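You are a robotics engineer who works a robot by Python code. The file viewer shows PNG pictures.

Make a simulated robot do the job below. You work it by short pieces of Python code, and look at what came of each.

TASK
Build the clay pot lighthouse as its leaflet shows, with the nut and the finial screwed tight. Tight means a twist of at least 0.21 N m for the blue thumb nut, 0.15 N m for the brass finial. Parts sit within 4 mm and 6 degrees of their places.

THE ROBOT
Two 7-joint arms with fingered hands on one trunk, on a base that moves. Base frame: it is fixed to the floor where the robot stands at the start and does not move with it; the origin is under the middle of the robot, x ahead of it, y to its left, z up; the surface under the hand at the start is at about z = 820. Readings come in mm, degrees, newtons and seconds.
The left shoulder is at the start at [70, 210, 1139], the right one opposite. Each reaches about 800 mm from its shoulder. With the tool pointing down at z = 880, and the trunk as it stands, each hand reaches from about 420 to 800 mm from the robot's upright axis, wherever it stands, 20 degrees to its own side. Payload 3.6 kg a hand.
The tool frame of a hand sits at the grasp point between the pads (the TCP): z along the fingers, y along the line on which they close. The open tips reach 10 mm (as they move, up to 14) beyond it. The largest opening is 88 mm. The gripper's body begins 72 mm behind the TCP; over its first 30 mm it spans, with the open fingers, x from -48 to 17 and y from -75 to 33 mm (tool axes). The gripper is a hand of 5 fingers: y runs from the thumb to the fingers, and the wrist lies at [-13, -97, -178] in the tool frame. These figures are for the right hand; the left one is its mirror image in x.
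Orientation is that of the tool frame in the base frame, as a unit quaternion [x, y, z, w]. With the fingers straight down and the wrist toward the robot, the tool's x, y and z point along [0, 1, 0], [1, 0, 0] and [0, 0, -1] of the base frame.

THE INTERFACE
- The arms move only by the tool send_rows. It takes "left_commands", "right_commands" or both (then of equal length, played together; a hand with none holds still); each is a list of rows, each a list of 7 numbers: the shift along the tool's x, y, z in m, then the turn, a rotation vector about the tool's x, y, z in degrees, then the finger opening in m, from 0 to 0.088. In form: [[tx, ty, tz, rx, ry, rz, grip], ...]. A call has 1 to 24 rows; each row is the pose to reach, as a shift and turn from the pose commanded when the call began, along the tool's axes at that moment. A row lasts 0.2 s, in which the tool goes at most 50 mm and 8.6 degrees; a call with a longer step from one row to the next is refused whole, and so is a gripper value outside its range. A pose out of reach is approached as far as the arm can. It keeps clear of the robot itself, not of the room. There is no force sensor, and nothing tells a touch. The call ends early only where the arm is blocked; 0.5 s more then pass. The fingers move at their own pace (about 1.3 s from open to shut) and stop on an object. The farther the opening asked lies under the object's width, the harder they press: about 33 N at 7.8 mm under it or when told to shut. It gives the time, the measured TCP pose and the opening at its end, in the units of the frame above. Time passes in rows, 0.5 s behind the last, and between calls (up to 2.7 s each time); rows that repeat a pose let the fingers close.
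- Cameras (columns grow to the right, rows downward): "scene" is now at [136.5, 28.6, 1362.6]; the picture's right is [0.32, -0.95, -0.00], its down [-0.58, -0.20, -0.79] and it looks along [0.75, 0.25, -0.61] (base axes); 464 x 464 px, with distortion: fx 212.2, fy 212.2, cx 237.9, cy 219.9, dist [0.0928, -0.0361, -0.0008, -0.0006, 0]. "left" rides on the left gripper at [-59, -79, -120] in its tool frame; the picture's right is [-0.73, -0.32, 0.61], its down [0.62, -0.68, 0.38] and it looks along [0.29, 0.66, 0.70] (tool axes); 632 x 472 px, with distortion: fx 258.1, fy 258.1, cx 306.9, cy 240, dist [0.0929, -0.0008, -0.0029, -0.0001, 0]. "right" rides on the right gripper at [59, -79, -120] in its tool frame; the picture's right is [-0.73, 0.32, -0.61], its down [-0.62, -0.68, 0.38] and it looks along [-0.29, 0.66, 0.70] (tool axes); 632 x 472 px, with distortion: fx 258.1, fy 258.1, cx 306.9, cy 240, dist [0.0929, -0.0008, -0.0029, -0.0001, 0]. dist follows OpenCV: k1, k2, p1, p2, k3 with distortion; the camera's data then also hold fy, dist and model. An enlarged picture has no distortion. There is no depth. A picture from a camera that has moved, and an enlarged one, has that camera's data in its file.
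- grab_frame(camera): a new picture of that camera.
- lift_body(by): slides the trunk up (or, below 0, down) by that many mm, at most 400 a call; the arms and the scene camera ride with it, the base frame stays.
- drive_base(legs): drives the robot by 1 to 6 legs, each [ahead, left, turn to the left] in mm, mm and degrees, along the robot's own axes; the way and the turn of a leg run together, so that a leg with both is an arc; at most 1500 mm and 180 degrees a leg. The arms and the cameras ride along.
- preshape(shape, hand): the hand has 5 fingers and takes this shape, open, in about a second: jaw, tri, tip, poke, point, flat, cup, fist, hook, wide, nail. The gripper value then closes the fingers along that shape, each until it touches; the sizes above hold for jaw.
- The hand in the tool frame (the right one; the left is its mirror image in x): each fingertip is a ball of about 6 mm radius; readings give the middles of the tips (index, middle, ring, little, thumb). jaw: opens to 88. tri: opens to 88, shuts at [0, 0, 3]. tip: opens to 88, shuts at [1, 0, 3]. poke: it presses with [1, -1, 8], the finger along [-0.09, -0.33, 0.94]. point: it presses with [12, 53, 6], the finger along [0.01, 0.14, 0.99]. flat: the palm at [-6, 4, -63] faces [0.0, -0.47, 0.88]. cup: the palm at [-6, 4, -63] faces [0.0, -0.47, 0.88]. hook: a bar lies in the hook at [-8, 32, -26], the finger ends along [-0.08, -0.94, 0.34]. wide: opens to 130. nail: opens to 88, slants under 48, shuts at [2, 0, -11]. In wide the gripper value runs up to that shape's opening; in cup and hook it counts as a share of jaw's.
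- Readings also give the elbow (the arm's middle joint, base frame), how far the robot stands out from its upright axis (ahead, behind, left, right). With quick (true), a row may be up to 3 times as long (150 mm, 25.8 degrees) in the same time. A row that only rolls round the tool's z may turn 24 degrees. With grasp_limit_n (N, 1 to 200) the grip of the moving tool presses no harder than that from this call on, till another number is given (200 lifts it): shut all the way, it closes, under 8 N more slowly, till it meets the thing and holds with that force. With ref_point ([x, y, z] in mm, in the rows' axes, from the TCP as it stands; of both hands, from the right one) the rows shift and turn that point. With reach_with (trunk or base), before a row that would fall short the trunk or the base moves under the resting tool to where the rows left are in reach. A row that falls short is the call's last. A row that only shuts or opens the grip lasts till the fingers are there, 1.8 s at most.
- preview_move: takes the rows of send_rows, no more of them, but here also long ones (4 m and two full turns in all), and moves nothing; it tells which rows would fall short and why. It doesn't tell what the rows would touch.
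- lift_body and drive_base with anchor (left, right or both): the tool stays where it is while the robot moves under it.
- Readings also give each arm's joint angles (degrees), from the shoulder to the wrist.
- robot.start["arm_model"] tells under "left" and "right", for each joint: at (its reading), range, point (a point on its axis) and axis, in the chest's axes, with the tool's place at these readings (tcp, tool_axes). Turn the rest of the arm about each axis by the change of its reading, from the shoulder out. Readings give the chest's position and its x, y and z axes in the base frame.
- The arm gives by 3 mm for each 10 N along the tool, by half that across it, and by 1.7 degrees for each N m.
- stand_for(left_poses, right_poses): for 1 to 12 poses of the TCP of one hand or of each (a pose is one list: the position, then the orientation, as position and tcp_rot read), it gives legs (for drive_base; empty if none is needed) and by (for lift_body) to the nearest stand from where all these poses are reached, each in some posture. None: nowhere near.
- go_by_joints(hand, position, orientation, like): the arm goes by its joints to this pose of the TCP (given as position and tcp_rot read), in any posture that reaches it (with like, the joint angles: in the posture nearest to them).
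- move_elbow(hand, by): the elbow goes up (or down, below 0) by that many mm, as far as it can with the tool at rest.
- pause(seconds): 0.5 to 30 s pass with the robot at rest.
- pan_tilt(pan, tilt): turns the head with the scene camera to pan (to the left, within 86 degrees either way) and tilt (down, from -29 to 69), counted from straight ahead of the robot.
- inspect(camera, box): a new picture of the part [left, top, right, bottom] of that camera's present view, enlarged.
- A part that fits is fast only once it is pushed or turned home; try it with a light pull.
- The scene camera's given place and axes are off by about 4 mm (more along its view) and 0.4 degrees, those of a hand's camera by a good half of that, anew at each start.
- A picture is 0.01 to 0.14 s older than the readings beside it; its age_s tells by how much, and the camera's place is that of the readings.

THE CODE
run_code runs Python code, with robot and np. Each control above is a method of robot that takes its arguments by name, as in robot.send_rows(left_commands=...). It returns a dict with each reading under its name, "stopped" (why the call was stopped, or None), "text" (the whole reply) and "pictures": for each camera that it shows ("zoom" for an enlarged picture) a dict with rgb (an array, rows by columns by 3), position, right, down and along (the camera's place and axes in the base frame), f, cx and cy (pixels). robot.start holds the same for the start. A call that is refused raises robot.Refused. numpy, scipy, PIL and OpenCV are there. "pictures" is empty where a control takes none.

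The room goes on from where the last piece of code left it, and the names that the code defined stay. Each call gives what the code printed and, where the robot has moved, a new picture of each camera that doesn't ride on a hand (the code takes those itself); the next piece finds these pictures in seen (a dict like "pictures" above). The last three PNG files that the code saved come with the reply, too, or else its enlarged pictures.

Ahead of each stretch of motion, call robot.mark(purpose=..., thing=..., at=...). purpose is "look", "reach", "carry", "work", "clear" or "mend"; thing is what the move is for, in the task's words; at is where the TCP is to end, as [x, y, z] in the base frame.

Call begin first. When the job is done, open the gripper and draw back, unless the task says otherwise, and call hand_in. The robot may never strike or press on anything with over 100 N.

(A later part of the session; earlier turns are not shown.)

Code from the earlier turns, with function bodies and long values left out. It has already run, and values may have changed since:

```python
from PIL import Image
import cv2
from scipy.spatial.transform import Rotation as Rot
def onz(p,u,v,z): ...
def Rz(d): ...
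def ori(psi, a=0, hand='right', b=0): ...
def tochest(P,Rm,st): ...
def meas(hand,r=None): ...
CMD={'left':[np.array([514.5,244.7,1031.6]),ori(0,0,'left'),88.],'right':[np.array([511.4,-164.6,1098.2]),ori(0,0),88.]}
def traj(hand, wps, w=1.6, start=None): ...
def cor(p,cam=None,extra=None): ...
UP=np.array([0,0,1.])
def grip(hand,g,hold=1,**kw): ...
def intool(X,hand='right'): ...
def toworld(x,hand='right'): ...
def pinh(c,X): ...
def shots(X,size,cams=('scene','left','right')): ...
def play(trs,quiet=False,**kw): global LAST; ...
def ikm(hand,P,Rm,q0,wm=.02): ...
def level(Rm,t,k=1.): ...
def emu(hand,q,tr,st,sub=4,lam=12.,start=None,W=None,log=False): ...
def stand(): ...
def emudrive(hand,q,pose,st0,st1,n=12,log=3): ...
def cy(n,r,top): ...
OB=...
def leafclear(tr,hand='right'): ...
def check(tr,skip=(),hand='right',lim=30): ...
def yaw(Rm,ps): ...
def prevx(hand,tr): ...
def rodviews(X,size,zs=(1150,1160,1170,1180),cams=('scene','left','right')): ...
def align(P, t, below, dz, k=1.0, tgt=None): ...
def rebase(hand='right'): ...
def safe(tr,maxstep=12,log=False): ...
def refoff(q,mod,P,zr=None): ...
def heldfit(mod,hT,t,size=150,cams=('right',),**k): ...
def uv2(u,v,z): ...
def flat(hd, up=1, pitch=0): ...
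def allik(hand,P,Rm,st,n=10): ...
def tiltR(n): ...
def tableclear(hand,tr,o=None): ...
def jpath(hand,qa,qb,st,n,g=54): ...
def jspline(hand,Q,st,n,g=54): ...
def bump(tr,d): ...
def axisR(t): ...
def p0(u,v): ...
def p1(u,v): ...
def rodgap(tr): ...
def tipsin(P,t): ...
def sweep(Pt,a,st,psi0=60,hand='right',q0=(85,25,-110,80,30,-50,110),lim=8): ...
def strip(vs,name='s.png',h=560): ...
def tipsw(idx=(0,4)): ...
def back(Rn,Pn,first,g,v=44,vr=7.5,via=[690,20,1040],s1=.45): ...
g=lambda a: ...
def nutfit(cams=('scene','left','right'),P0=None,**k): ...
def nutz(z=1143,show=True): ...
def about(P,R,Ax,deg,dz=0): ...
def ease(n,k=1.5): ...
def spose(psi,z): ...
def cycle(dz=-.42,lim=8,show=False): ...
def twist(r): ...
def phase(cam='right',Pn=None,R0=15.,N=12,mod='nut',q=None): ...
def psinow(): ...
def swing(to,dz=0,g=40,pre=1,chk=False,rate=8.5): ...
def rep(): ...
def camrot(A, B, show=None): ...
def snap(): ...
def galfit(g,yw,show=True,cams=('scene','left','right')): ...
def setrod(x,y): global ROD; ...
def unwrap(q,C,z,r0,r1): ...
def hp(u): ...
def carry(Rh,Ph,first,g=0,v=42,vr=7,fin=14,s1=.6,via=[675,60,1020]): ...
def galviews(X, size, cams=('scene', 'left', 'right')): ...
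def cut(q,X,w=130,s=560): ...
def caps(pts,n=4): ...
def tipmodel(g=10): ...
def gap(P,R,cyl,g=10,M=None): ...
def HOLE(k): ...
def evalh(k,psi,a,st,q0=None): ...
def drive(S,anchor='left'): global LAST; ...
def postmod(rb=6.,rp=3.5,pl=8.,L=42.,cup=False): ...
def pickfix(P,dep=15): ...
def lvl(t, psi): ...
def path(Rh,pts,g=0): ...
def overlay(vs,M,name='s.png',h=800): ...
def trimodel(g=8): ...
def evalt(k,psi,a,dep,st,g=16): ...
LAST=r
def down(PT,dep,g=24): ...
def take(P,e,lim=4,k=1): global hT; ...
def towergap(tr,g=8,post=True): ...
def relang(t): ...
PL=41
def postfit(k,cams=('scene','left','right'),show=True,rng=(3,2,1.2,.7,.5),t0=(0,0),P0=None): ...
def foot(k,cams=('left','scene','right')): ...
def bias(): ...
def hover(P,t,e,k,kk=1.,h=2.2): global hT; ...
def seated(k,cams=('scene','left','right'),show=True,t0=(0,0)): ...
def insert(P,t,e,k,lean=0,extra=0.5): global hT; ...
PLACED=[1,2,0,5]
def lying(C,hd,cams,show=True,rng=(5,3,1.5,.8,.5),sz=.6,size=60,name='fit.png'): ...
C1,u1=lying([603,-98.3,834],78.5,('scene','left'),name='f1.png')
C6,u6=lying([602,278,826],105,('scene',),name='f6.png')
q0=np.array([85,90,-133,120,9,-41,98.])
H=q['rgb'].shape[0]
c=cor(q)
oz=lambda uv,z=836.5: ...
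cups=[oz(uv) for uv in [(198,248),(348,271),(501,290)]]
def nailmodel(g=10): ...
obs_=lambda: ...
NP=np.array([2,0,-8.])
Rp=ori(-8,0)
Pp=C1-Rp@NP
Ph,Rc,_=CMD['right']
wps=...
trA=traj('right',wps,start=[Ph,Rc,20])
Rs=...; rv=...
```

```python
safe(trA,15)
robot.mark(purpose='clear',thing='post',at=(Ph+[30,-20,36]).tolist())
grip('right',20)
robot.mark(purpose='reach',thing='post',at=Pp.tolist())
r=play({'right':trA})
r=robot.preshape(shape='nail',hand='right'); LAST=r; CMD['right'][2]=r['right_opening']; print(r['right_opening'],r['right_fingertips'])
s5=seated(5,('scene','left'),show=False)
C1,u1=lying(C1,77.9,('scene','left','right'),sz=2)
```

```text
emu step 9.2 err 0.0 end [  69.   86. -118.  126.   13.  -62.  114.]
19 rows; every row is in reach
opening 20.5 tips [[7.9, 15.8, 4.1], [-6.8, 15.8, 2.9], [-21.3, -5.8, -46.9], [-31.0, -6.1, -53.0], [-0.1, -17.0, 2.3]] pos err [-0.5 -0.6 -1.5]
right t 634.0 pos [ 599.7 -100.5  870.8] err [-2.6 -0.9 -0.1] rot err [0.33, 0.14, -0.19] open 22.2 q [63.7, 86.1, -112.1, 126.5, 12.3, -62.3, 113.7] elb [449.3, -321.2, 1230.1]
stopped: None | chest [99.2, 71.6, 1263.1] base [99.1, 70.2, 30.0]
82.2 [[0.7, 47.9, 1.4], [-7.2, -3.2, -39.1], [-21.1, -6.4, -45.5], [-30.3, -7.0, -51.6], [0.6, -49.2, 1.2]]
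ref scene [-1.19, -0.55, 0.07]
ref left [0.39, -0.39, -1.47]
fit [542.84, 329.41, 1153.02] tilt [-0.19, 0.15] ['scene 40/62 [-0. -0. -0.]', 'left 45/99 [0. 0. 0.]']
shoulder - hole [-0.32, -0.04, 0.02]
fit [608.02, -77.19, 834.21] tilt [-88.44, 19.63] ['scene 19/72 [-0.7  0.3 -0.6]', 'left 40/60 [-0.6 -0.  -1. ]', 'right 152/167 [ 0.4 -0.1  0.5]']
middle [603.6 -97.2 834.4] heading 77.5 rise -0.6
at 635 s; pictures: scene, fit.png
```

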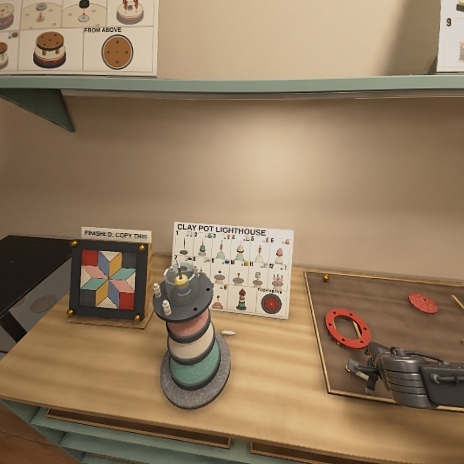

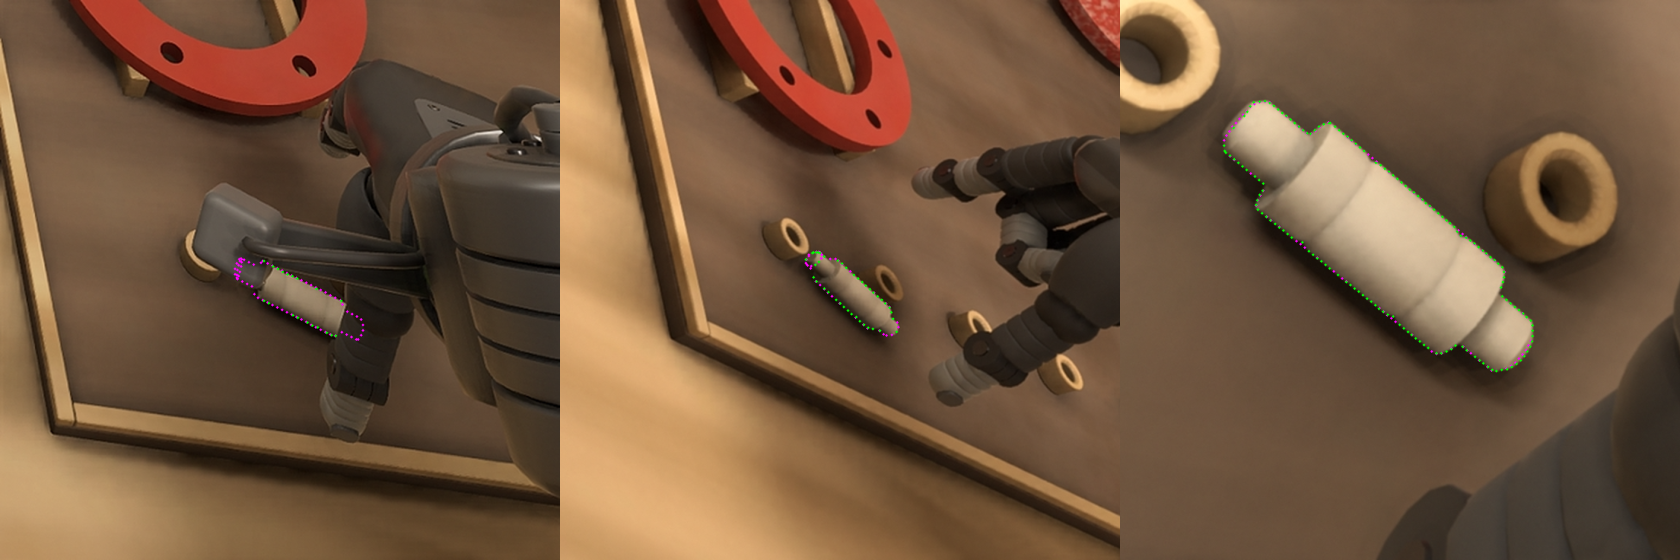

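```python
Pc,Rp,_=CMD['right']
d=Rp@intool(C1); P1=Pc+d-Rp@np.array([1,0,0])+9*UP
tr=traj('right',[(P1+14*UP,Rp,22,8),(P1,Rp,22,5)]); tr=[(a,b,22) for a,b,_ in tr]; print(len(tr))
r=play({'right':tr}); print(r['right_fingertips'],tipsw())
C1,u1=lying(C1,77.5,('left','right'),sz=2,size=50); print(intool(C1))
```

```text
7
right t 636.9 pos [603.4 -99.3 844.2] err [-2.8 -1.6  0.7] rot err [0.33, 0.14, -0.19] open 22.1 q [65.9, 81.4, -118.5, 121.5, 9.2, -60.6, 118.9] elb [462.8, -306.2, 1224.8]
stopped: None | chest [99.2, 70.8, 1263.6] base [99.1, 70.2, 30.0]
[[1.5, 17.5, -11.0], [-7.3, -3.6, -40.3], [-21.6, -5.2, -46.0], [-31.7, -7.6, -52.5], [0.7, -18.7, -10.4]] [array([ 621. , -100.4,  855.2]), array([585. , -96. , 854.7])]
fit [607.53, -77.94, 834.7] tilt [-88.52, 19.46] ['left 37/62 [-0.2  0.8 -1.5]', 'right 177/265 [ 0.  -0.2  0.4]']
middle [603.1 -98.  834.9] heading 77.6 rise -0.6
[ 1.2 -0.4  9.3]
at 637 s; pictures: scene, fit.png
```

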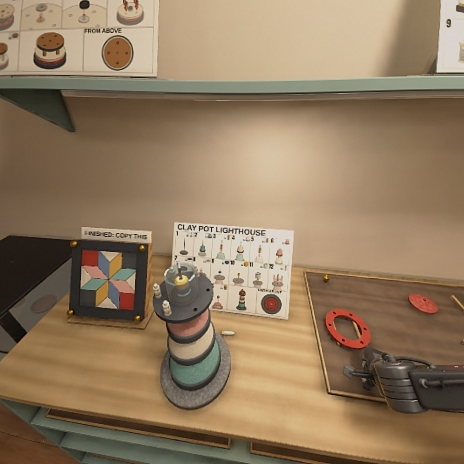

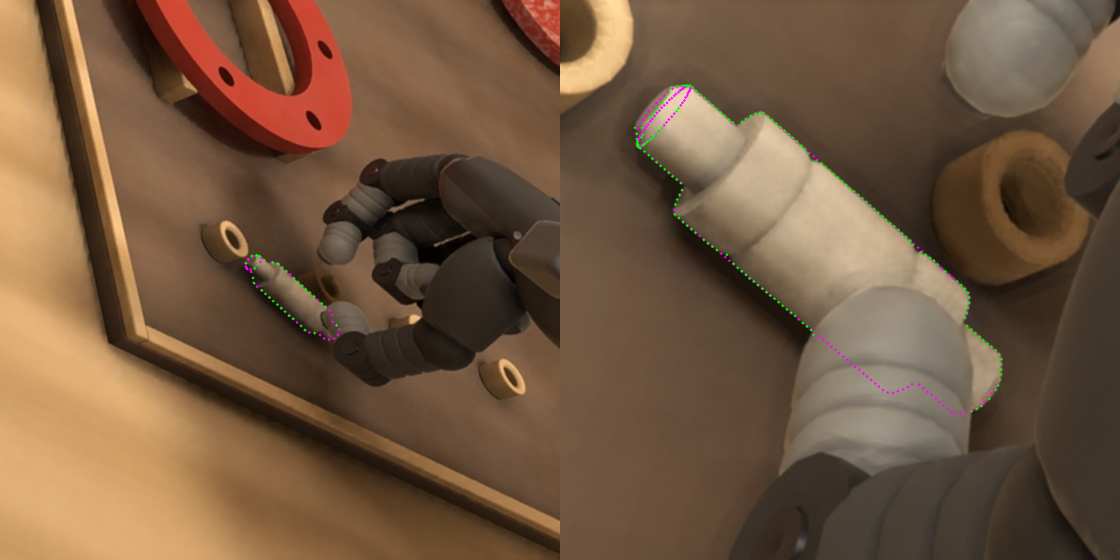

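```python
p_,R_=meas('right')
out=[]
for cam in ('left','right','scene'):
    q=shots(toworld([-5,8,-18]),50,(cam,))[0]; c=cor(q); im=(255*(q['rgb']/255.)**.7).astype(np.uint8)
    for X,rr,col in [((-8,20,-22),8.5,(255,0,0)),((-8,-2,-30),8,(0,255,0)),((-22,20,-26),8.5,(0,0,255)),((1.5,17.5,-11),6,(255,255,0)),((.7,-18.7,-10.4),6,(255,255,0)),((-7.3,-3.6,-40.3),6,(0,255,255))]:
        W=toworld(X); uv=pinh(c,W[None])[0]; cv2.circle(im,(int(uv[0]),int(uv[1])),int(rr*c['f']/((W-c['position'])@c['along'])),col,2)
    out.append(cv2.resize(im,(int(im.shape[1]*600/im.shape[0]),600),interpolation=cv2.INTER_AREA))
Image.fromarray(np.hstack(out[:2])).save('o.png')
```

```text
at 637 s; pictures: o.png
```

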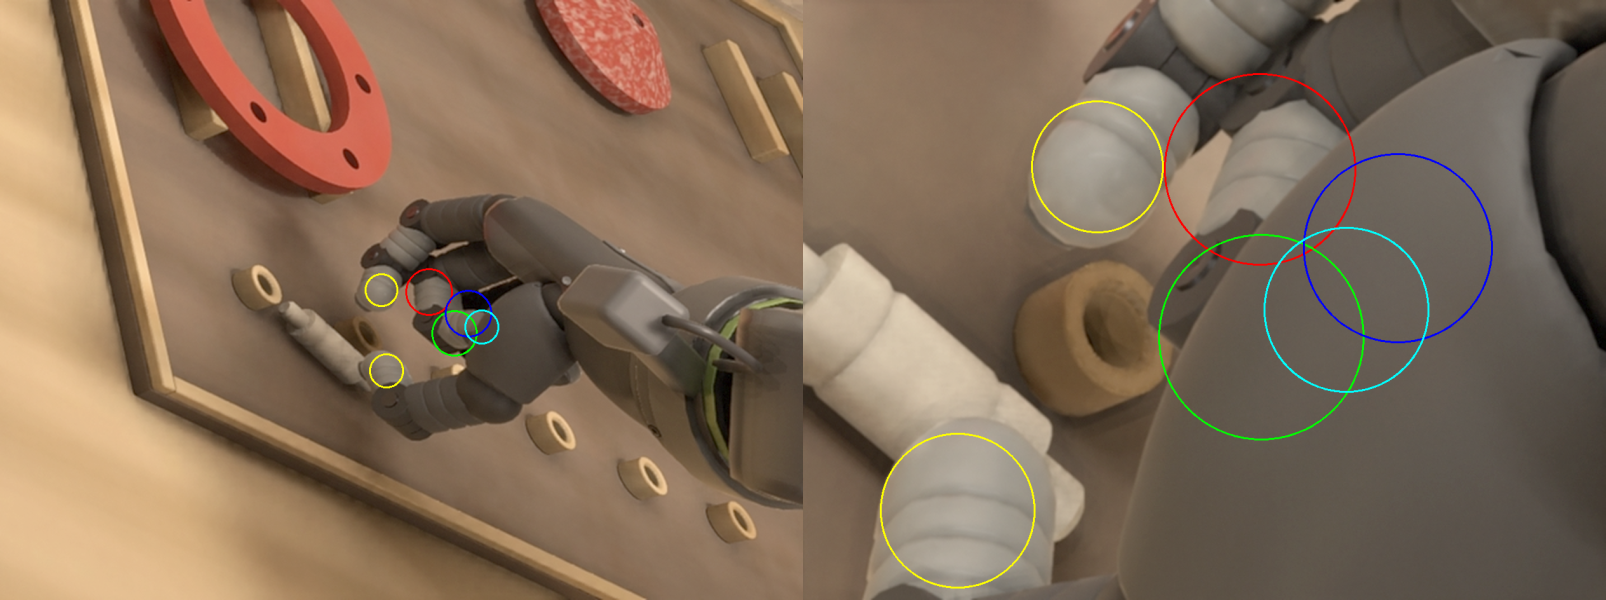

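```python
P2=P1-20.3*UP
tr=traj('right',[(P1-12*UP,Rp,22,7),(P2,Rp,22,3.5)]); tr=[(a,b,22) for a,b,_ in tr]
r=play({'right':tr}); print(r['right_fingertips'],tipsw())
C1b,u1b=lying(C1,77.5,('left','right'),sz=2,size=45); print(intool(C1b))
```

```text
right t 638.4 pos [ 603.7 -100.2  823.5] err [-2.5 -2.5  0.3] rot err [0.25, 0.06, -0.19] open 22.4 q [63.2, 78.5, -118.9, 118.2, 6.8, -59.7, 122.4] elb [474.1, -296.9, 1211.5]
stopped: None | chest [99.2, 70.9, 1263.7] base [99.2, 70.2, 30.0]
[[1.5, 17.5, -11.0], [-7.2, -3.1, -39.1], [-21.6, -5.2, -46.0], [-30.8, -7.5, -50.7], [0.7, -18.7, -10.4]] [array([ 621.2, -101.3,  834.5]), array([585.3, -96.9, 833.9])]
fit [607.94, -77.18, 834.48] tilt [-88.09, 19.05] ['left 38/61 [-0.8  0.1 -1.1]', 'right 217/295 [ 0.2 -0.   0.2]']
middle [603.6 -97.2 834.5] heading 77.8 rise -0.1
[  3.   -0.5 -11. ]
at 638 s; pictures: scene, fit.png
```

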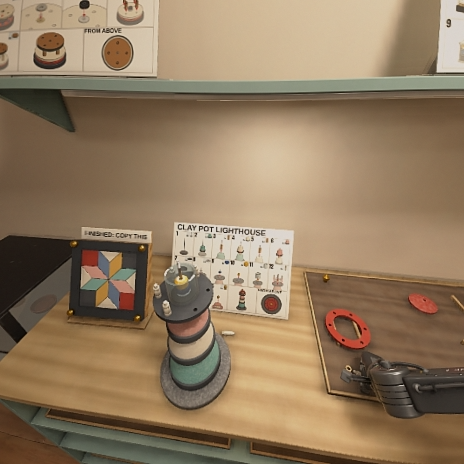

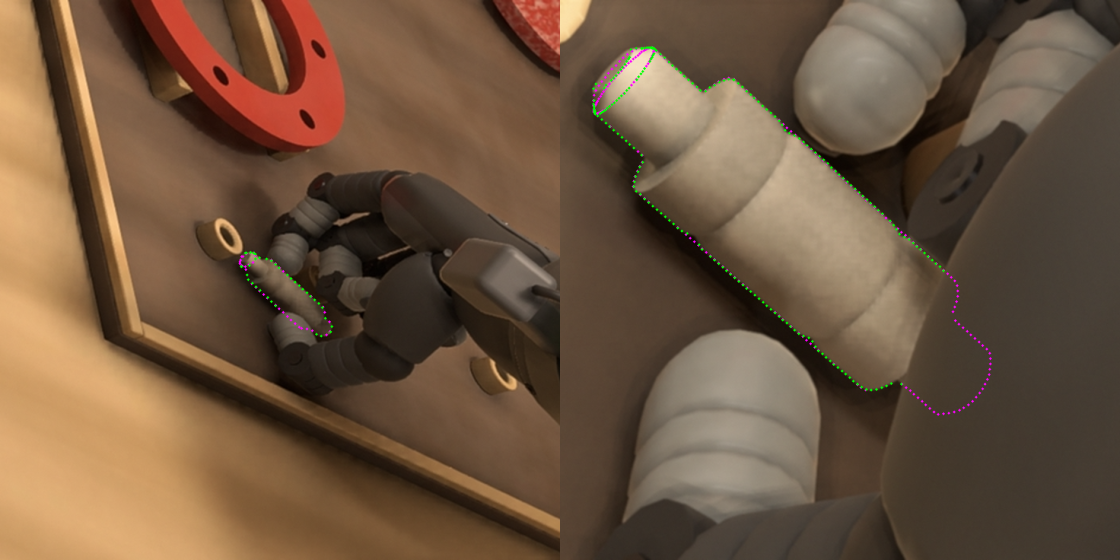

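```python
P3=P2-.6*UP
r=play({'right':[(P3,Rp,22),(P3,Rp,0)]},grasp_limit_n=5); print(r['right_fingertips'])
robot.mark(purpose='carry',thing='post',at=(HOLE(3)+14*UP).tolist())
r=play({'right':[(P3+UP*z,Rp,0) for z in (4,11,19,27,35,43)]}); print(r['right_fingertips'])
Cq,uq=lying(toworld([3,0,-12]),79,('left','right'),sz=4,size=45,rng=(6,4,2,1,.6)); print(intool(Cq),meas('right')[1].T@uq)
```

```text
right t 640.2 pos [ 603.4 -100.4  823.3] err [-2.8 -2.7  0.7] rot err [0.33, 0.14, -0.19] open 7.8 q [63.1, 78.5, -118.9, 118.2, 6.7, -59.7, 122.5] elb [474.1, -296.9, 1211.5]
stopped: None | chest [99.1, 70.8, 1263.7] base [99.1, 70.2, 30.0]
[[2.8, 7.9, -10.6], [-6.6, -3.3, -44.1], [-20.4, -5.9, -50.6], [-30.4, -6.0, -55.0], [2.1, -12.7, -12.1]]
right t 641.9 pos [ 603.2 -100.   864.8] err [-3.  -2.3 -0.8] rot err [0.33, 0.14, -0.19] open 7.5 q [66.6, 84.7, -115.7, 124.9, 11.9, -61.7, 114.8] elb [450.8, -315.2, 1234.3]
stopped: None | chest [99.2, 70.8, 1263.6] base [99.1, 70.2, 30.0]
[[2.8, 7.9, -10.6], [-6.6, -1.9, -47.9], [-21.0, -4.2, -52.8], [-31.3, -6.0, -57.7], [2.1, -12.7, -12.1]]
fit [604.83, -77.43, 876.84] tilt [-89.95, 11.73] ['left 36/59 [-0.9  0.5 -1.9]', 'right 192/296 [ 0.2 -0.1  0.4]']
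middle [602.2 -97.8 877.1] heading 82.6 rise -0.7
[  2.1  -1.4 -12.3] [ 1. -0.  0.]
at 642 s; pictures: scene, fit.png
```

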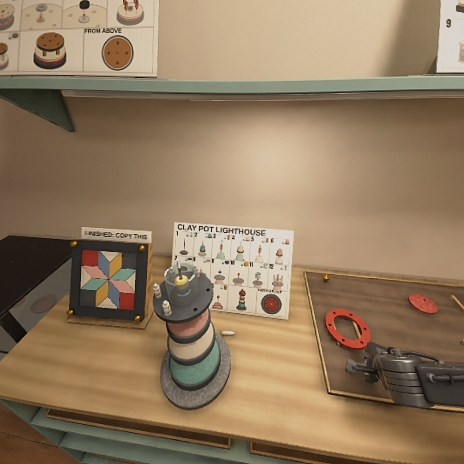

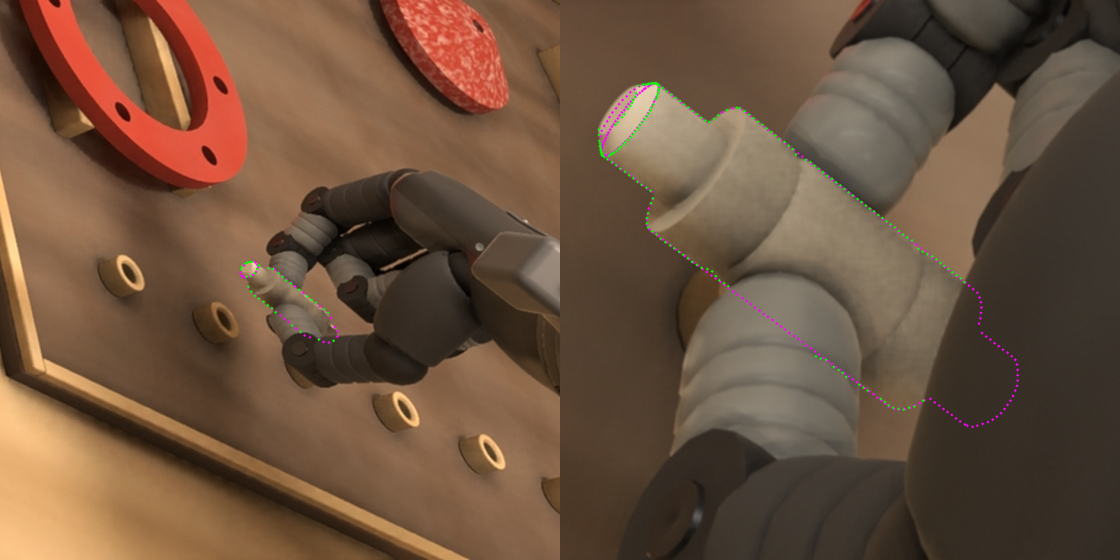

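```python
Cq,uq=lying(Cq,82.6,('left','right'),sz=4,size=45,rng=(2,1,.6),show=False); NP=intool(Cq); NU=meas('right')[1].T@uq; print(NP,NU.round(3).tolist())
def standup(hd,NU,sgn=-1):
    # tool attitude that makes the held post vertical (its +u end down for sgn<0), fingers at heading hd
    R_=ori(hd+90,-90) if sgn<0 else ori(hd-90,90); w=R_@NU; tg=UP*sgn; ax=np.cross(w,tg); return Rot.from_rotvec(ax/np.linalg.norm(ax)*np.arccos(w@tg)).as_matrix()@R_
Pc,Rc,_=CMD['right']
best=[]
for hd in (62,68,74):
  Rh=standup(hd,NU); Ph3=HOLE(3)+(20.5+9)*UP-Rh@NP; zd=Rh[:,2]
  rv=Rot.from_matrix(Rh@Rc.T).as_rotvec(); Rs=lambda s:Rot.from_rotvec(rv*s).as_matrix()@Rc
  for v1,s1,v2,s2 in [([660,10,980],.35,[560,190,1130],.85),([680,30,1000],.4,[570,190,1135],.85),([660,10,960],.5,[560,180,1130],.92)]:
    w=[(v1,Rs(s1),0,30,7.5),(v2,Rs(s2),0,32,7.5),(Ph3-32*zd+10*UP,Rh,0,26,7.5),(Ph3,Rh,0,12)]
    t_=traj('right',w); o=emu('right',LAST['right_joint angles'],t_,stand()); Q=np.array([x[0] for x in o])
    print(hd,v1,len(t_),'step %.1f err %.1f'%(max(x[2] for x in o),max(x[1] for x in o)),o[-1][0].round(),'J4max %.0f J6min %.0f'%(Q[:,3].max(),Q[:,5].min()),min(min(round(gap(a,b,c_,M=nailmodel(10))) for c_ in obs_()) for a,b,_ in t_))
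```

```text
fit [604.75, -77.42, 876.91] tilt [-89.76, 11.39] ['left 35/61 [-0.9  0.4 -1.9]', 'right 193/293 [ 0.2 -0.1  0.4]']
middle [602.2 -97.8 877.1] heading 82.8 rise -0.5
[  2.1  -1.4 -12.3] [1.0, -0.017, 0.014]
62 [660, 10, 980] 29 step 6.7 err 0.0 [  91.   51. -114.  134.  -61.  -23.   49.] J4max 140 J6min -68 7
62 [680, 30, 1000] 29 step 7.2 err 0.0 [  90.   51. -113.  134.  -61.  -23.   49.] J4max 140 J6min -68 7
62 [660, 10, 960] 31 step 13.6 err 0.0 [  88.   52. -110.  134.  -60.  -21.   46.] J4max 140 J6min -67 7
68 [660, 10, 980] 29 step 6.4 err 0.0 [  85.   53. -106.  131.  -87.  -14.   73.] J4max 137 J6min -67 6
68 [680, 30, 1000] 30 step 7.0 err 0.0 [  84.   54. -105.  131.  -87.  -13.   73.] J4max 137 J6min -66 6
68 [660, 10, 960] 31 step 11.8 err 0.3 [ 61.  54. -80. 131. -94.   0.  74.] J4max 136 J6min -66 6
74 [660, 10, 980] 30 step 8.0 err 0.0 [  87.   53. -108.  127. -123.  -16.  109.] J4max 132 J6min -66 5
74 [680, 30, 1000] 30 step 8.5 err 0.0 [  86.   53. -107.  127. -124.  -16.  111.] J4max 132 J6min -65 5
74 [660, 10, 960] 32 step 7.9 err 0.0 [  81.   54. -101.  127. -134.  -13.  119.] J4max 132 J6min -65 5
at 642 s; pictures: 1976_zoom.png, 1978_zoom.png
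```

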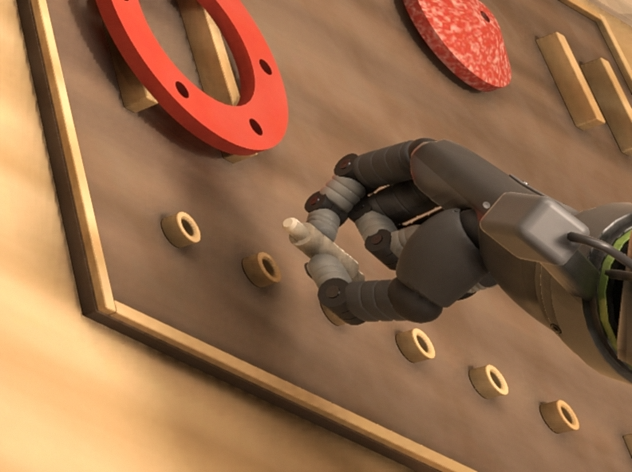

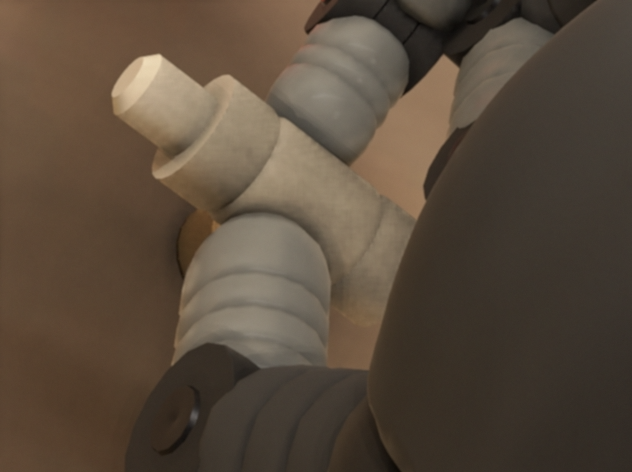

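```python
def nailmodel(g=8):
    h=g/2+6
    return np.array(caps([(2.5,h,-11,6.5),(3,h+16,-12,7.5),(5,h+26,-34,9),(8,30,-72,11)])+caps([(2,-h,-11.5,6.5),(1,-h-20,-13,8.5),(0,-h-22,-47,11),(-3,-36,-75,18)])
      +caps([(-7,-3,-44,6.5),(-8,4,-27,8),(-8,26,-26,8.5),(-8,32,-68,10)])+caps([(-21,-5,-50,6.5),(-21,2,-33,8),(-22,24,-29,8.5),(-23,30,-70,10)])+caps([(-31,-6,-55,6.5),(-33,-2,-40,7.5),(-35,16,-35,8),(-38,24,-72,10)])
      +[np.array(x,float) for x in [(2,10,-80,17),(-32,10,-80,17),(2,-20,-88,17),(-32,-20,-88,17),(59,-79,-124,24),(-13,-65,-135,45)]])
Rh=standup(60,NU); Ph3=HOLE(3)+(20.5+9)*UP-Rh@NP; zd=Rh[:,2]
rv=Rot.from_matrix(Rh@Rc.T).as_rotvec(); Rs=lambda s:Rot.from_rotvec(rv*s).as_matrix()@Rc
w=[([660,10,980],Rs(.35),0,30,8),([555,185,1130],Rs(.86),0,32,8),(Ph3-28*zd+8*UP,Rh,0,28,8)]
tr=traj('right',w); print(len(tr),[min(round(gap(a,b,c_,M=nailmodel(8))) for c_ in obs_()) for a,b,_ in tr]); safe(tr,14)
print([round(gap(Ph3-16.5*UP,Rh,c_,M=nailmodel(8))) for c_ in obs_()])
```

```text
25 [285, 275, 266, 259, 254, 250, 247, 246, 244, 226, 207, 189, 172, 154, 135, 118, 103, 89, 73, 56, 42, 33, 31, 33, 34]
emu step 7.3 err 0.0 end [  93.   55. -117.  141.  -54.  -27.   41.]
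25 rows; every row is in reach
[40, 13, 4, 21, 85, 67, 19, 89, 63]
at 642 s; pictures: scene
```

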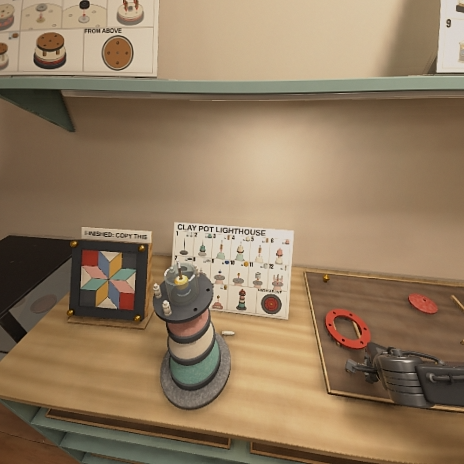

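```python
w=[([660,10,980],Rs(.36),0,32,8.3),([555,185,1130],Rs(.86),0,34,8.3),(Ph3-26*zd+8*UP,Rh,0,30,8.3)]
tr=traj('right',w); print(len(tr)); safe(tr,14)
r=play({'right':tr}); print(r['right_fingertips'])
hT=NP-20.5*NU
P,t,e=postfit(3,rng=(5,3,2,1.2,.7,.5))
```

```text
24
emu step 7.8 err 0.0 end [  93.   55. -117.  141.  -54.  -27.   41.]
24 rows; every row is in reach
right t 647.8 pos [ 454.3  279.5 1161.3] err [-1.   0.1  1.9] rot err [-0.14, 0.35, -0.31] open 7.3 q [97.0, 54.2, -119.0, 141.2, -53.2, -27.6, 42.3] elb [554.1, -176.8, 1270.9]
stopped: None | chest [98.9, 71.2, 1258.0] base [99.1, 70.2, 30.0]
[[2.8, 7.9, -10.6], [-6.6, -1.9, -47.9], [-20.7, -3.7, -54.3], [-30.9, -4.8, -58.5], [2.1, -12.7, -12.1]]
ref scene [-1.32, -0.68, 0.2]
ref left [0.5, -0.96, -0.61]
ref right [0.73, 1.48, 1.86]
fit [450.54, 270.51, 1179.2] tilt [-0.7, 1.03] ['scene 35/79 [ 0.2 -0.1  0.1]', 'left 88/133 [ 0.1  0.1 -0.1]', 'right 69/148 [-0.3 -0.1 -0. ]']
tip - hole [-13.49, -20.6, 18.71] in tool [-17.7  -0.9 -10. ] (-90.0, 0.7)
at 648 s; pictures: scene, fit.png
```

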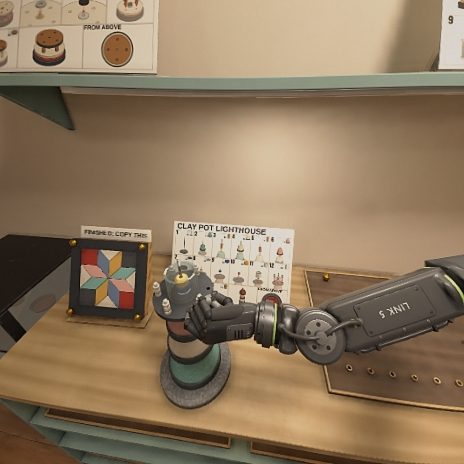

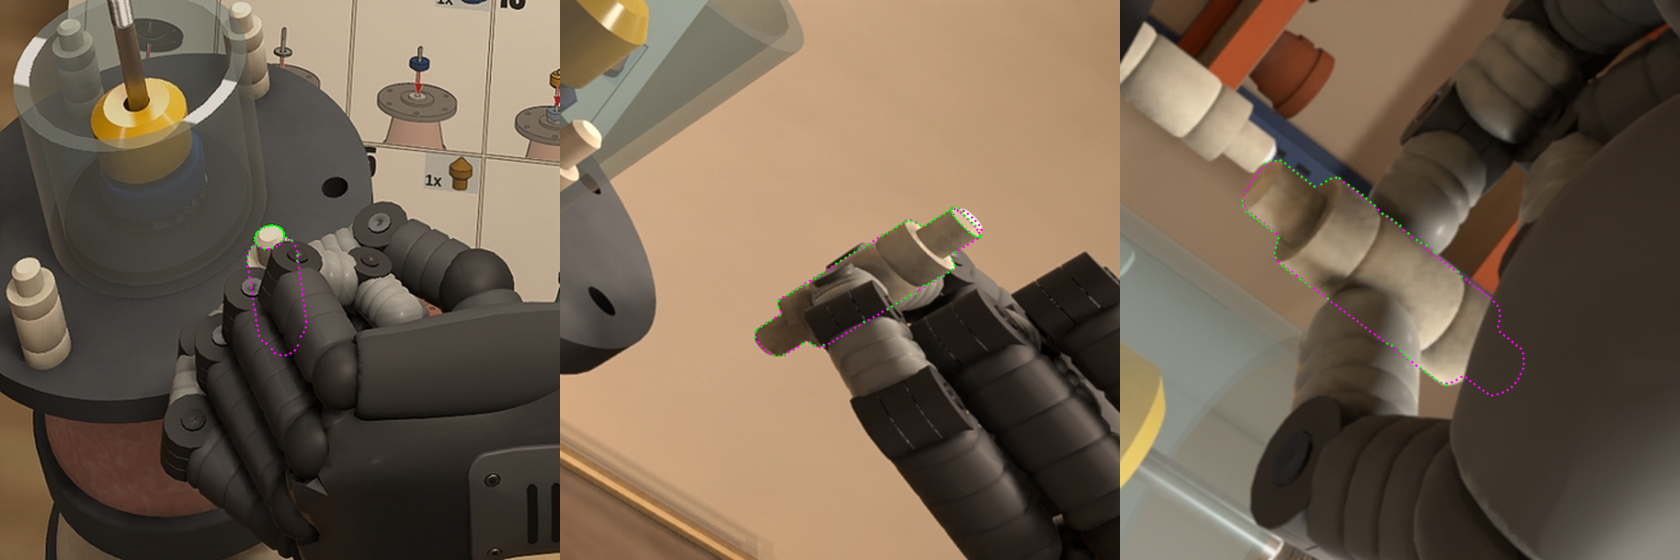

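```python
hT=intool(P); P1,R1=align(P,t,PL,e[2]-3.,k=1.,tgt=HOLE(3)); Pc,Rc,_=CMD['right']
tr=traj('right',[((Pc+P1)/2*[0,0,1]+(.2*Pc+.8*P1)*[1,1,0],R1,0,9),(P1,R1,0,5)])
r=play({'right':tr})
P,t,e=postfit(3)
Image.fromarray(foot(3)).save('foot.png')
```

```text
right t 649.4 pos [ 468.7  299.3 1143.6] err [ 0.3 -0.4 -0.2] rot err [-0.08, 0.23, -0.34] open 7.3 q [92.1, 50.8, -116.3, 135.2, -58.4, -27.1, 44.8] elb [558.4, -161.0, 1253.9]
stopped: None | chest [99.0, 71.4, 1258.0] base [99.1, 70.2, 30.0]
ref scene [-1.24, -0.64, 0.19]
ref left [0.67, -0.95, -0.71]
ref right [0.21, 0.19, 1.02]
fit [464.24, 290.09, 1163.0] tilt [-0.22, -0.45] ['scene 37/73 [-0. -0. -0.]', 'left 76/123 [-0. -0.  0.]', 'right 74/149 [ 0.  0. -0.]']
tip - hole [1.26, -0.68, 2.5] in tool [-19.4  -0.6 -10.2] (-90.1, 1.1)
at 649 s; pictures: scene, fit.png, foot.png
```

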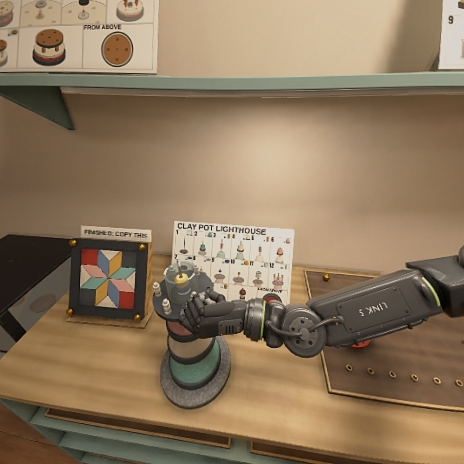

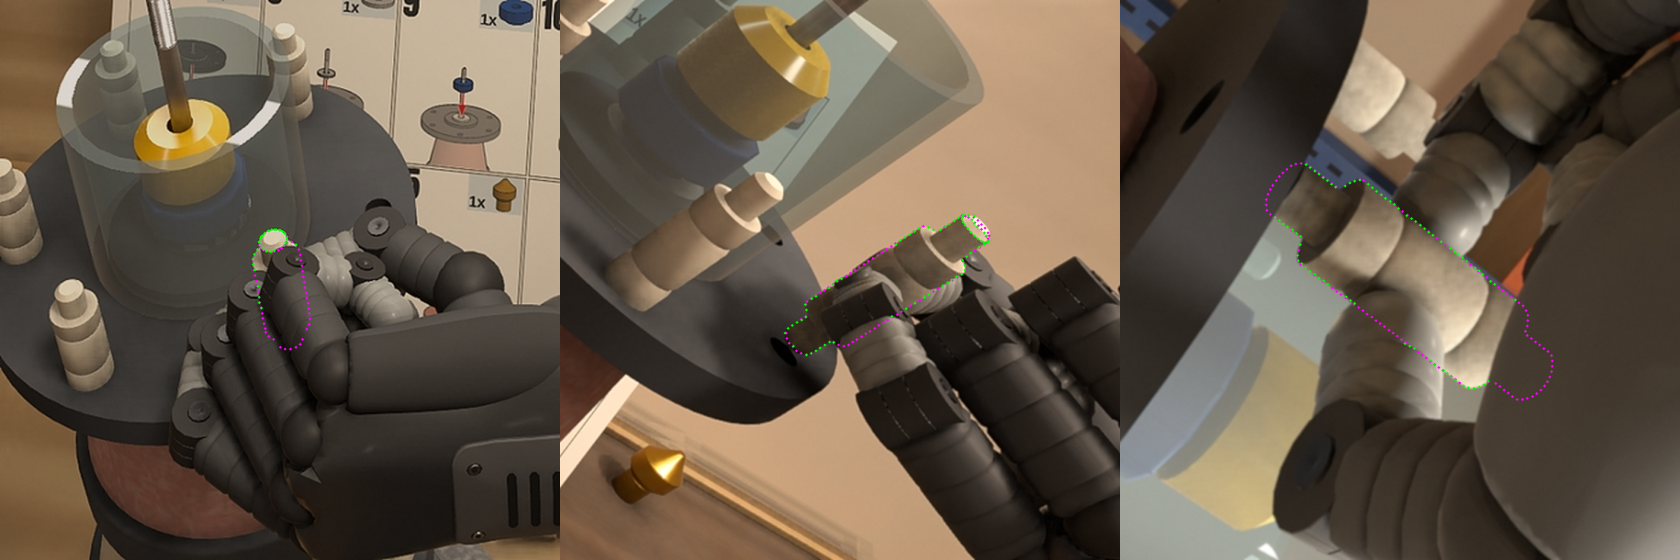

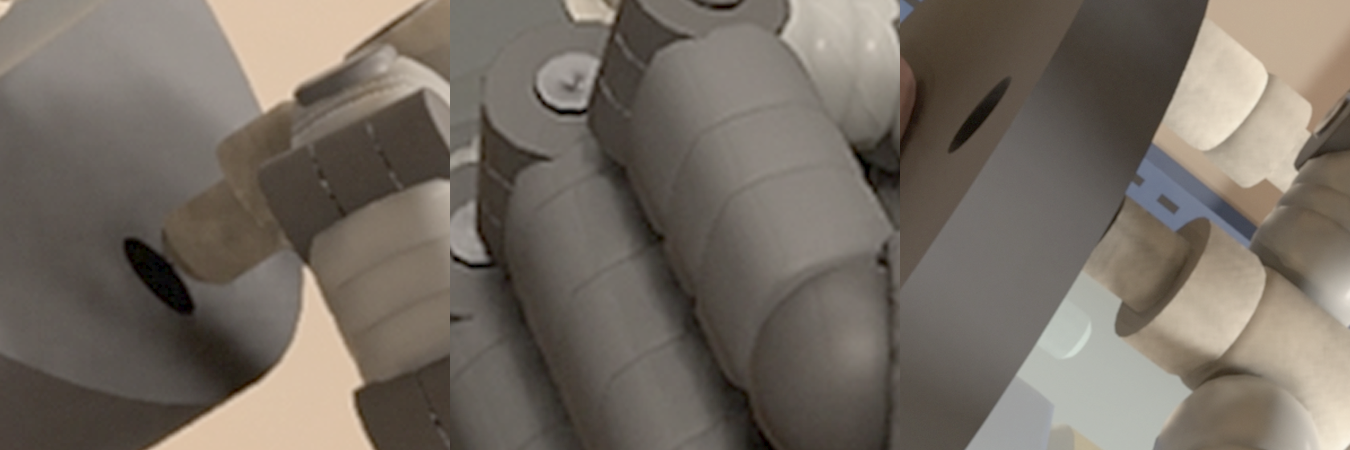

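```python
hT=intool(P); Pc,Rc,_=CMD['right']; P1=Pc-e*[1,1,0]
robot.mark(purpose='work',thing='post',at=(P1-10*UP).tolist())
r=play({'right':traj('right',[(P1-.5*UP,Rc,0,.8),(P1-(e[2]+3.)*UP,Rc,0,2.)],w=1.2)})
P,t,e=postfit(3)
Image.fromarray(foot(3,('left','right'))).save('foot.png')
```

```text
right t 651.0 pos [ 467.2  300.3 1137.6] err [ 0.1 -0.1 -0.7] rot err [-0.08, 0.23, -0.34] open 7.3 q [90.9, 50.4, -116.3, 134.8, -59.2, -27.5, 44.6] elb [560.0, -160.5, 1250.2]
stopped: None | chest [98.9, 71.4, 1258.0] base [99.1, 70.2, 30.0]
ref scene [-1.24, -0.5, 0.18]
ref left [0.84, -0.91, -0.81]
ref right [0.04, -0.09, 1.55]
fit [462.91, 290.92, 1157.38] tilt [-0.25, -0.56] ['scene 34/70 [-0.  0.  0.]', 'left 72/123 [-0.  -0.1  0. ]', 'right 48/150 [ 0.  0. -0.]']
tip - hole [0.02, 0.14, -3.12] in tool [-19.8  -0.8 -10.2] (-90.1, 1.2)
at 651 s; pictures: scene, fit.png, foot.png
```

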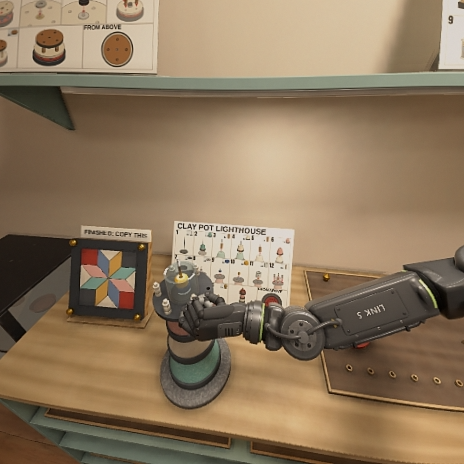

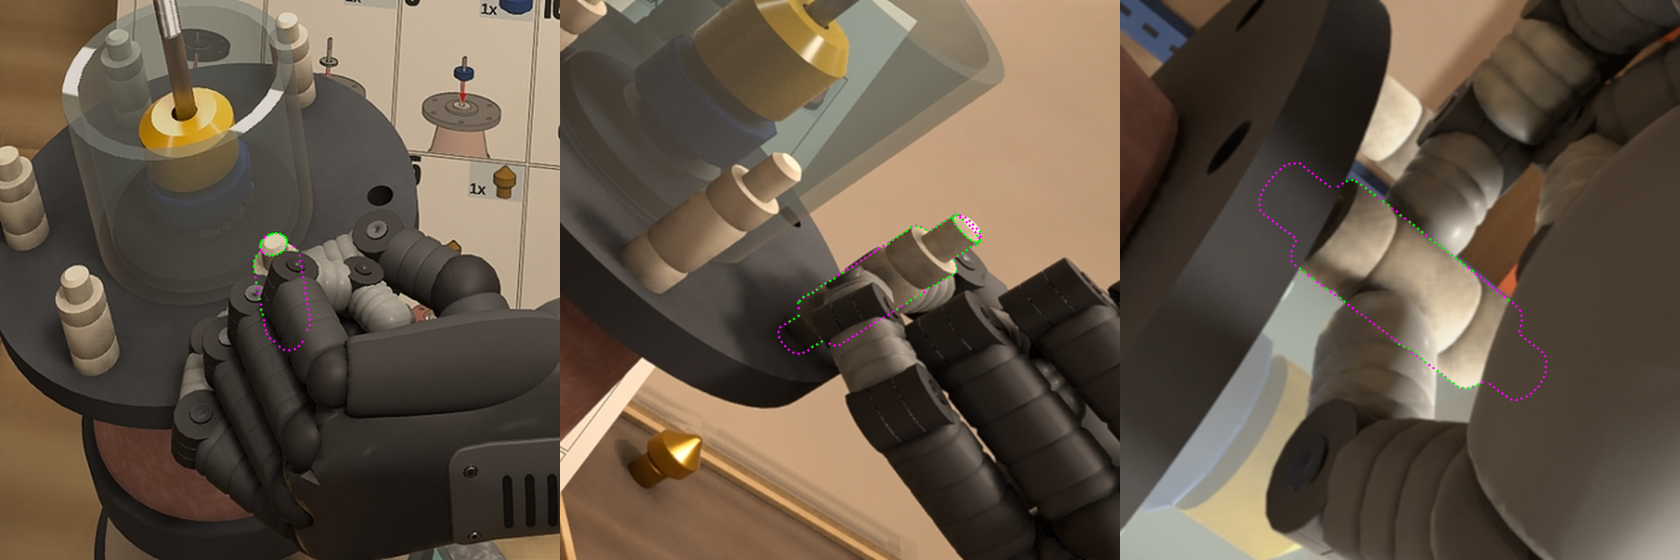

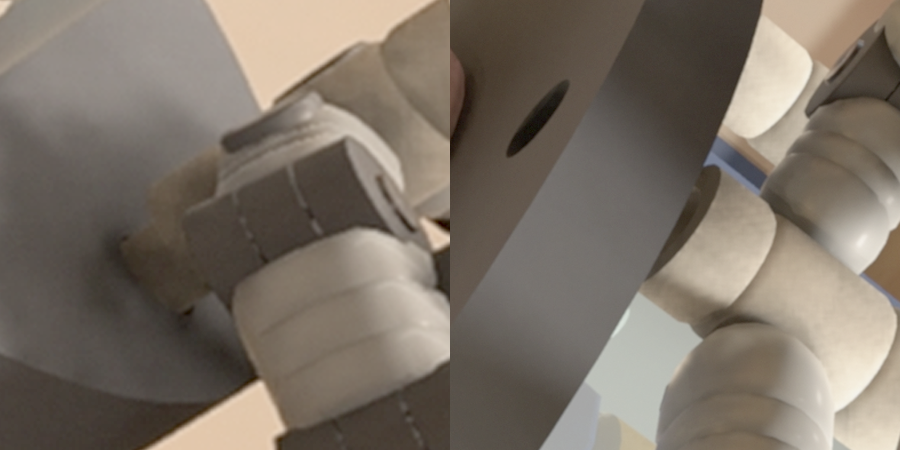

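```python
Pc,Rc,_=CMD['right']
r=play({'right':traj('right',[(Pc-4.6*UP,Rc,0,2.2)],w=1.2)})
P,t,e=seated(3)
```

```text
right t 652.3 pos [ 467.6  300.9 1134.2] err [0.5 0.5 0.5] rot err [-0.08, 0.23, -0.34] open 7.2 q [89.9, 49.9, -117.1, 134.0, -61.5, -28.2, 45.6] elb [561.4, -159.6, 1251.8]
stopped: None | chest [98.8, 71.3, 1263.7] base [99.1, 70.2, 30.0]
ref scene [-1.15, -0.42, -0.08]
ref left [0.69, -0.96, -0.89]
ref right [-0.28, 0.39, 1.46]
fit [462.78, 290.85, 1153.28] tilt [0.03, 0.06] ['scene 38/70 [-0.  0.  0.]', 'left 65/109 [-0.  -0.1  0. ]', 'right 39/134 [ 0.  0. -0.]']
shoulder - hole [-0.55, 0.26, 0.28]
at 652 s; pictures: scene, fit.png
```

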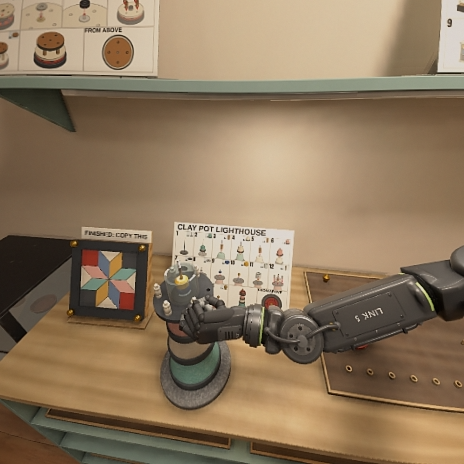

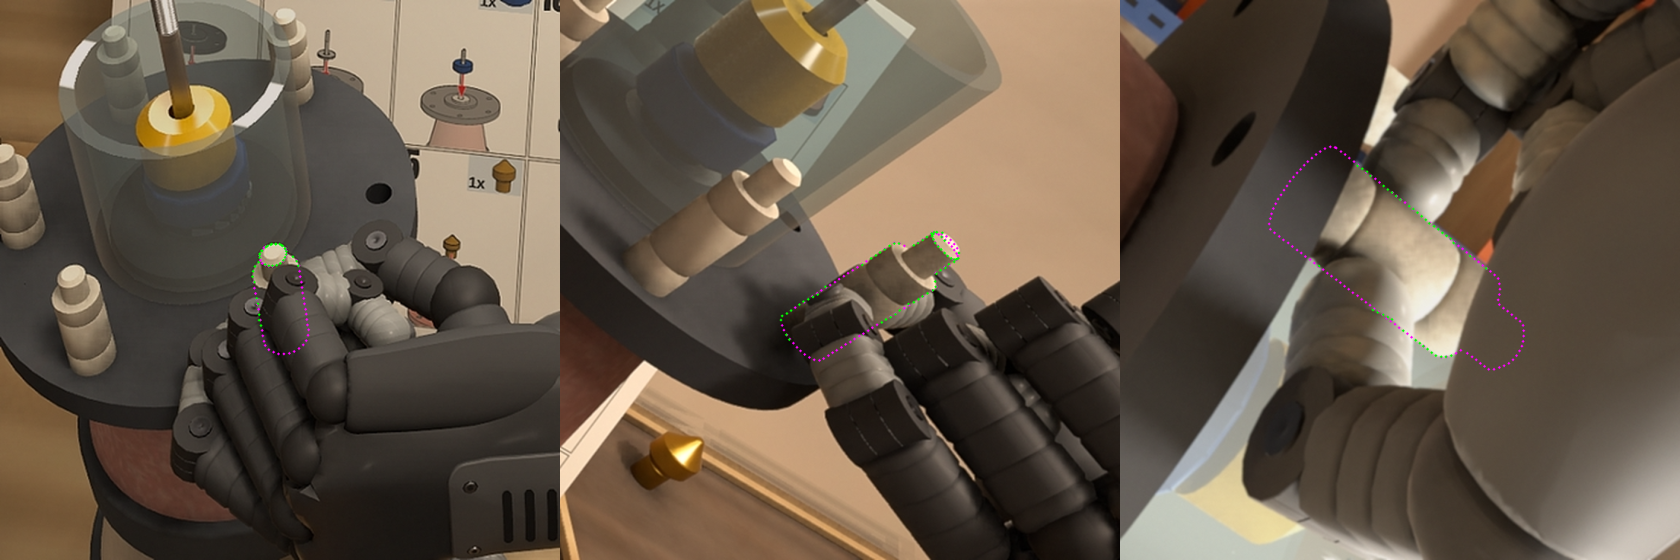

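```python
PLACED=[1,2,0,5,3]
TW=[(492,332.8,92,820,848),(492,332.8,74,820,880),(492,332.8,60,820,965),OB['tower2'],OB['tower3'],(492,332.8,62,1110,1154)]
def bigmodel(g): return np.vstack([nailmodel(g),[[-13,-97,-178,52],[30,-85,-150,20]]])
for a_ in (0,8,15):
    for psi in (35,45,55,65):
        R_=ori(psi,a_); P_=C6-R_@np.array([2,0,-11.]); q,er=ikm('right',*tochest(P_,R_,stand()),np.array([85,60,-120,110,40,-60,80.]))
        print(a_,psi,[round(gap(P_,R_,c_,M=bigmodel(24))) for c_ in TW],leafclear([(P_,R_,24)]),q.round(),round(er,1))
q=shots([492,333,930],170,('left',))[0]; c=cor(q); im=q['rgb'].copy()
for x,y,r_,z0,z1 in TW:
    for z in (z1,):
        for th in range(0,360,6):
            uv=pinh(c,np.array([[x+r_*np.cos(np.radians(th)),y+r_*np.sin(np.radians(th)),z]]))[0]; cv2.circle(im,(int(uv[0]),int(uv[1])),2,(0,255,0),-1)
Image.fromarray(im).save('o.png')
```

```text
0 35 [7, 22, -30, -21, -6, 82] (24, 262) [  64.   26. -105.   86.   24.  -53.   86.] 0.0
0 45 [14, 28, -13, -4, 11, 90] (21, 259) [  63.   28. -103.   85.   26.  -46.   75.] 0.0
0 55 [21, 34, 4, 13, 28, 98] (20, 258) [  66.   29. -107.   84.   31.  -37.   65.] 0.0
0 65 [22, 32, 20, 29, 44, 107] (20, 258) [  67.   30. -108.   82.   40.  -29.   50.] 0.0
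8 35 [9, 27, -15, -6, 9, 98] (21, 260) [  63.   29. -104.   86.   24.  -45.   89.] 0.0
8 45 [15, 33, 0, 9, 24, 106] (17, 257) [  62.   31. -102.   85.   30.  -37.   74.] 0.0
8 55 [21, 39, 16, 25, 40, 115] (15, 255) [  68.   30. -110.   82.   38.  -27.   64.] 0.0
8 65 [22, 40, 31, 40, 55, 123] (15, 254) [  67.   31. -107.   79.   57.  -22.   37.] 0.0
15 35 [9, 27, -1, 8, 23, 114] (18, 259) [ 60.  32. -99.  86.  25. -38.  88.] 0.0
15 45 [15, 33, 14, 23, 38, 123] (13, 254) [  65.   32. -106.   83.   33.  -28.   78.] 0.0
15 55 [21, 39, 28, 37, 52, 131] (11, 252) [  65.   32. -106.   79.   51.  -21.   53.] 0.0
15 65 [22, 40, 42, 51, 66, 139] (10, 251) [ 60.  32. -97.  75.  77. -24.  14.] 0.0
at 652 s; pictures: o.png
```

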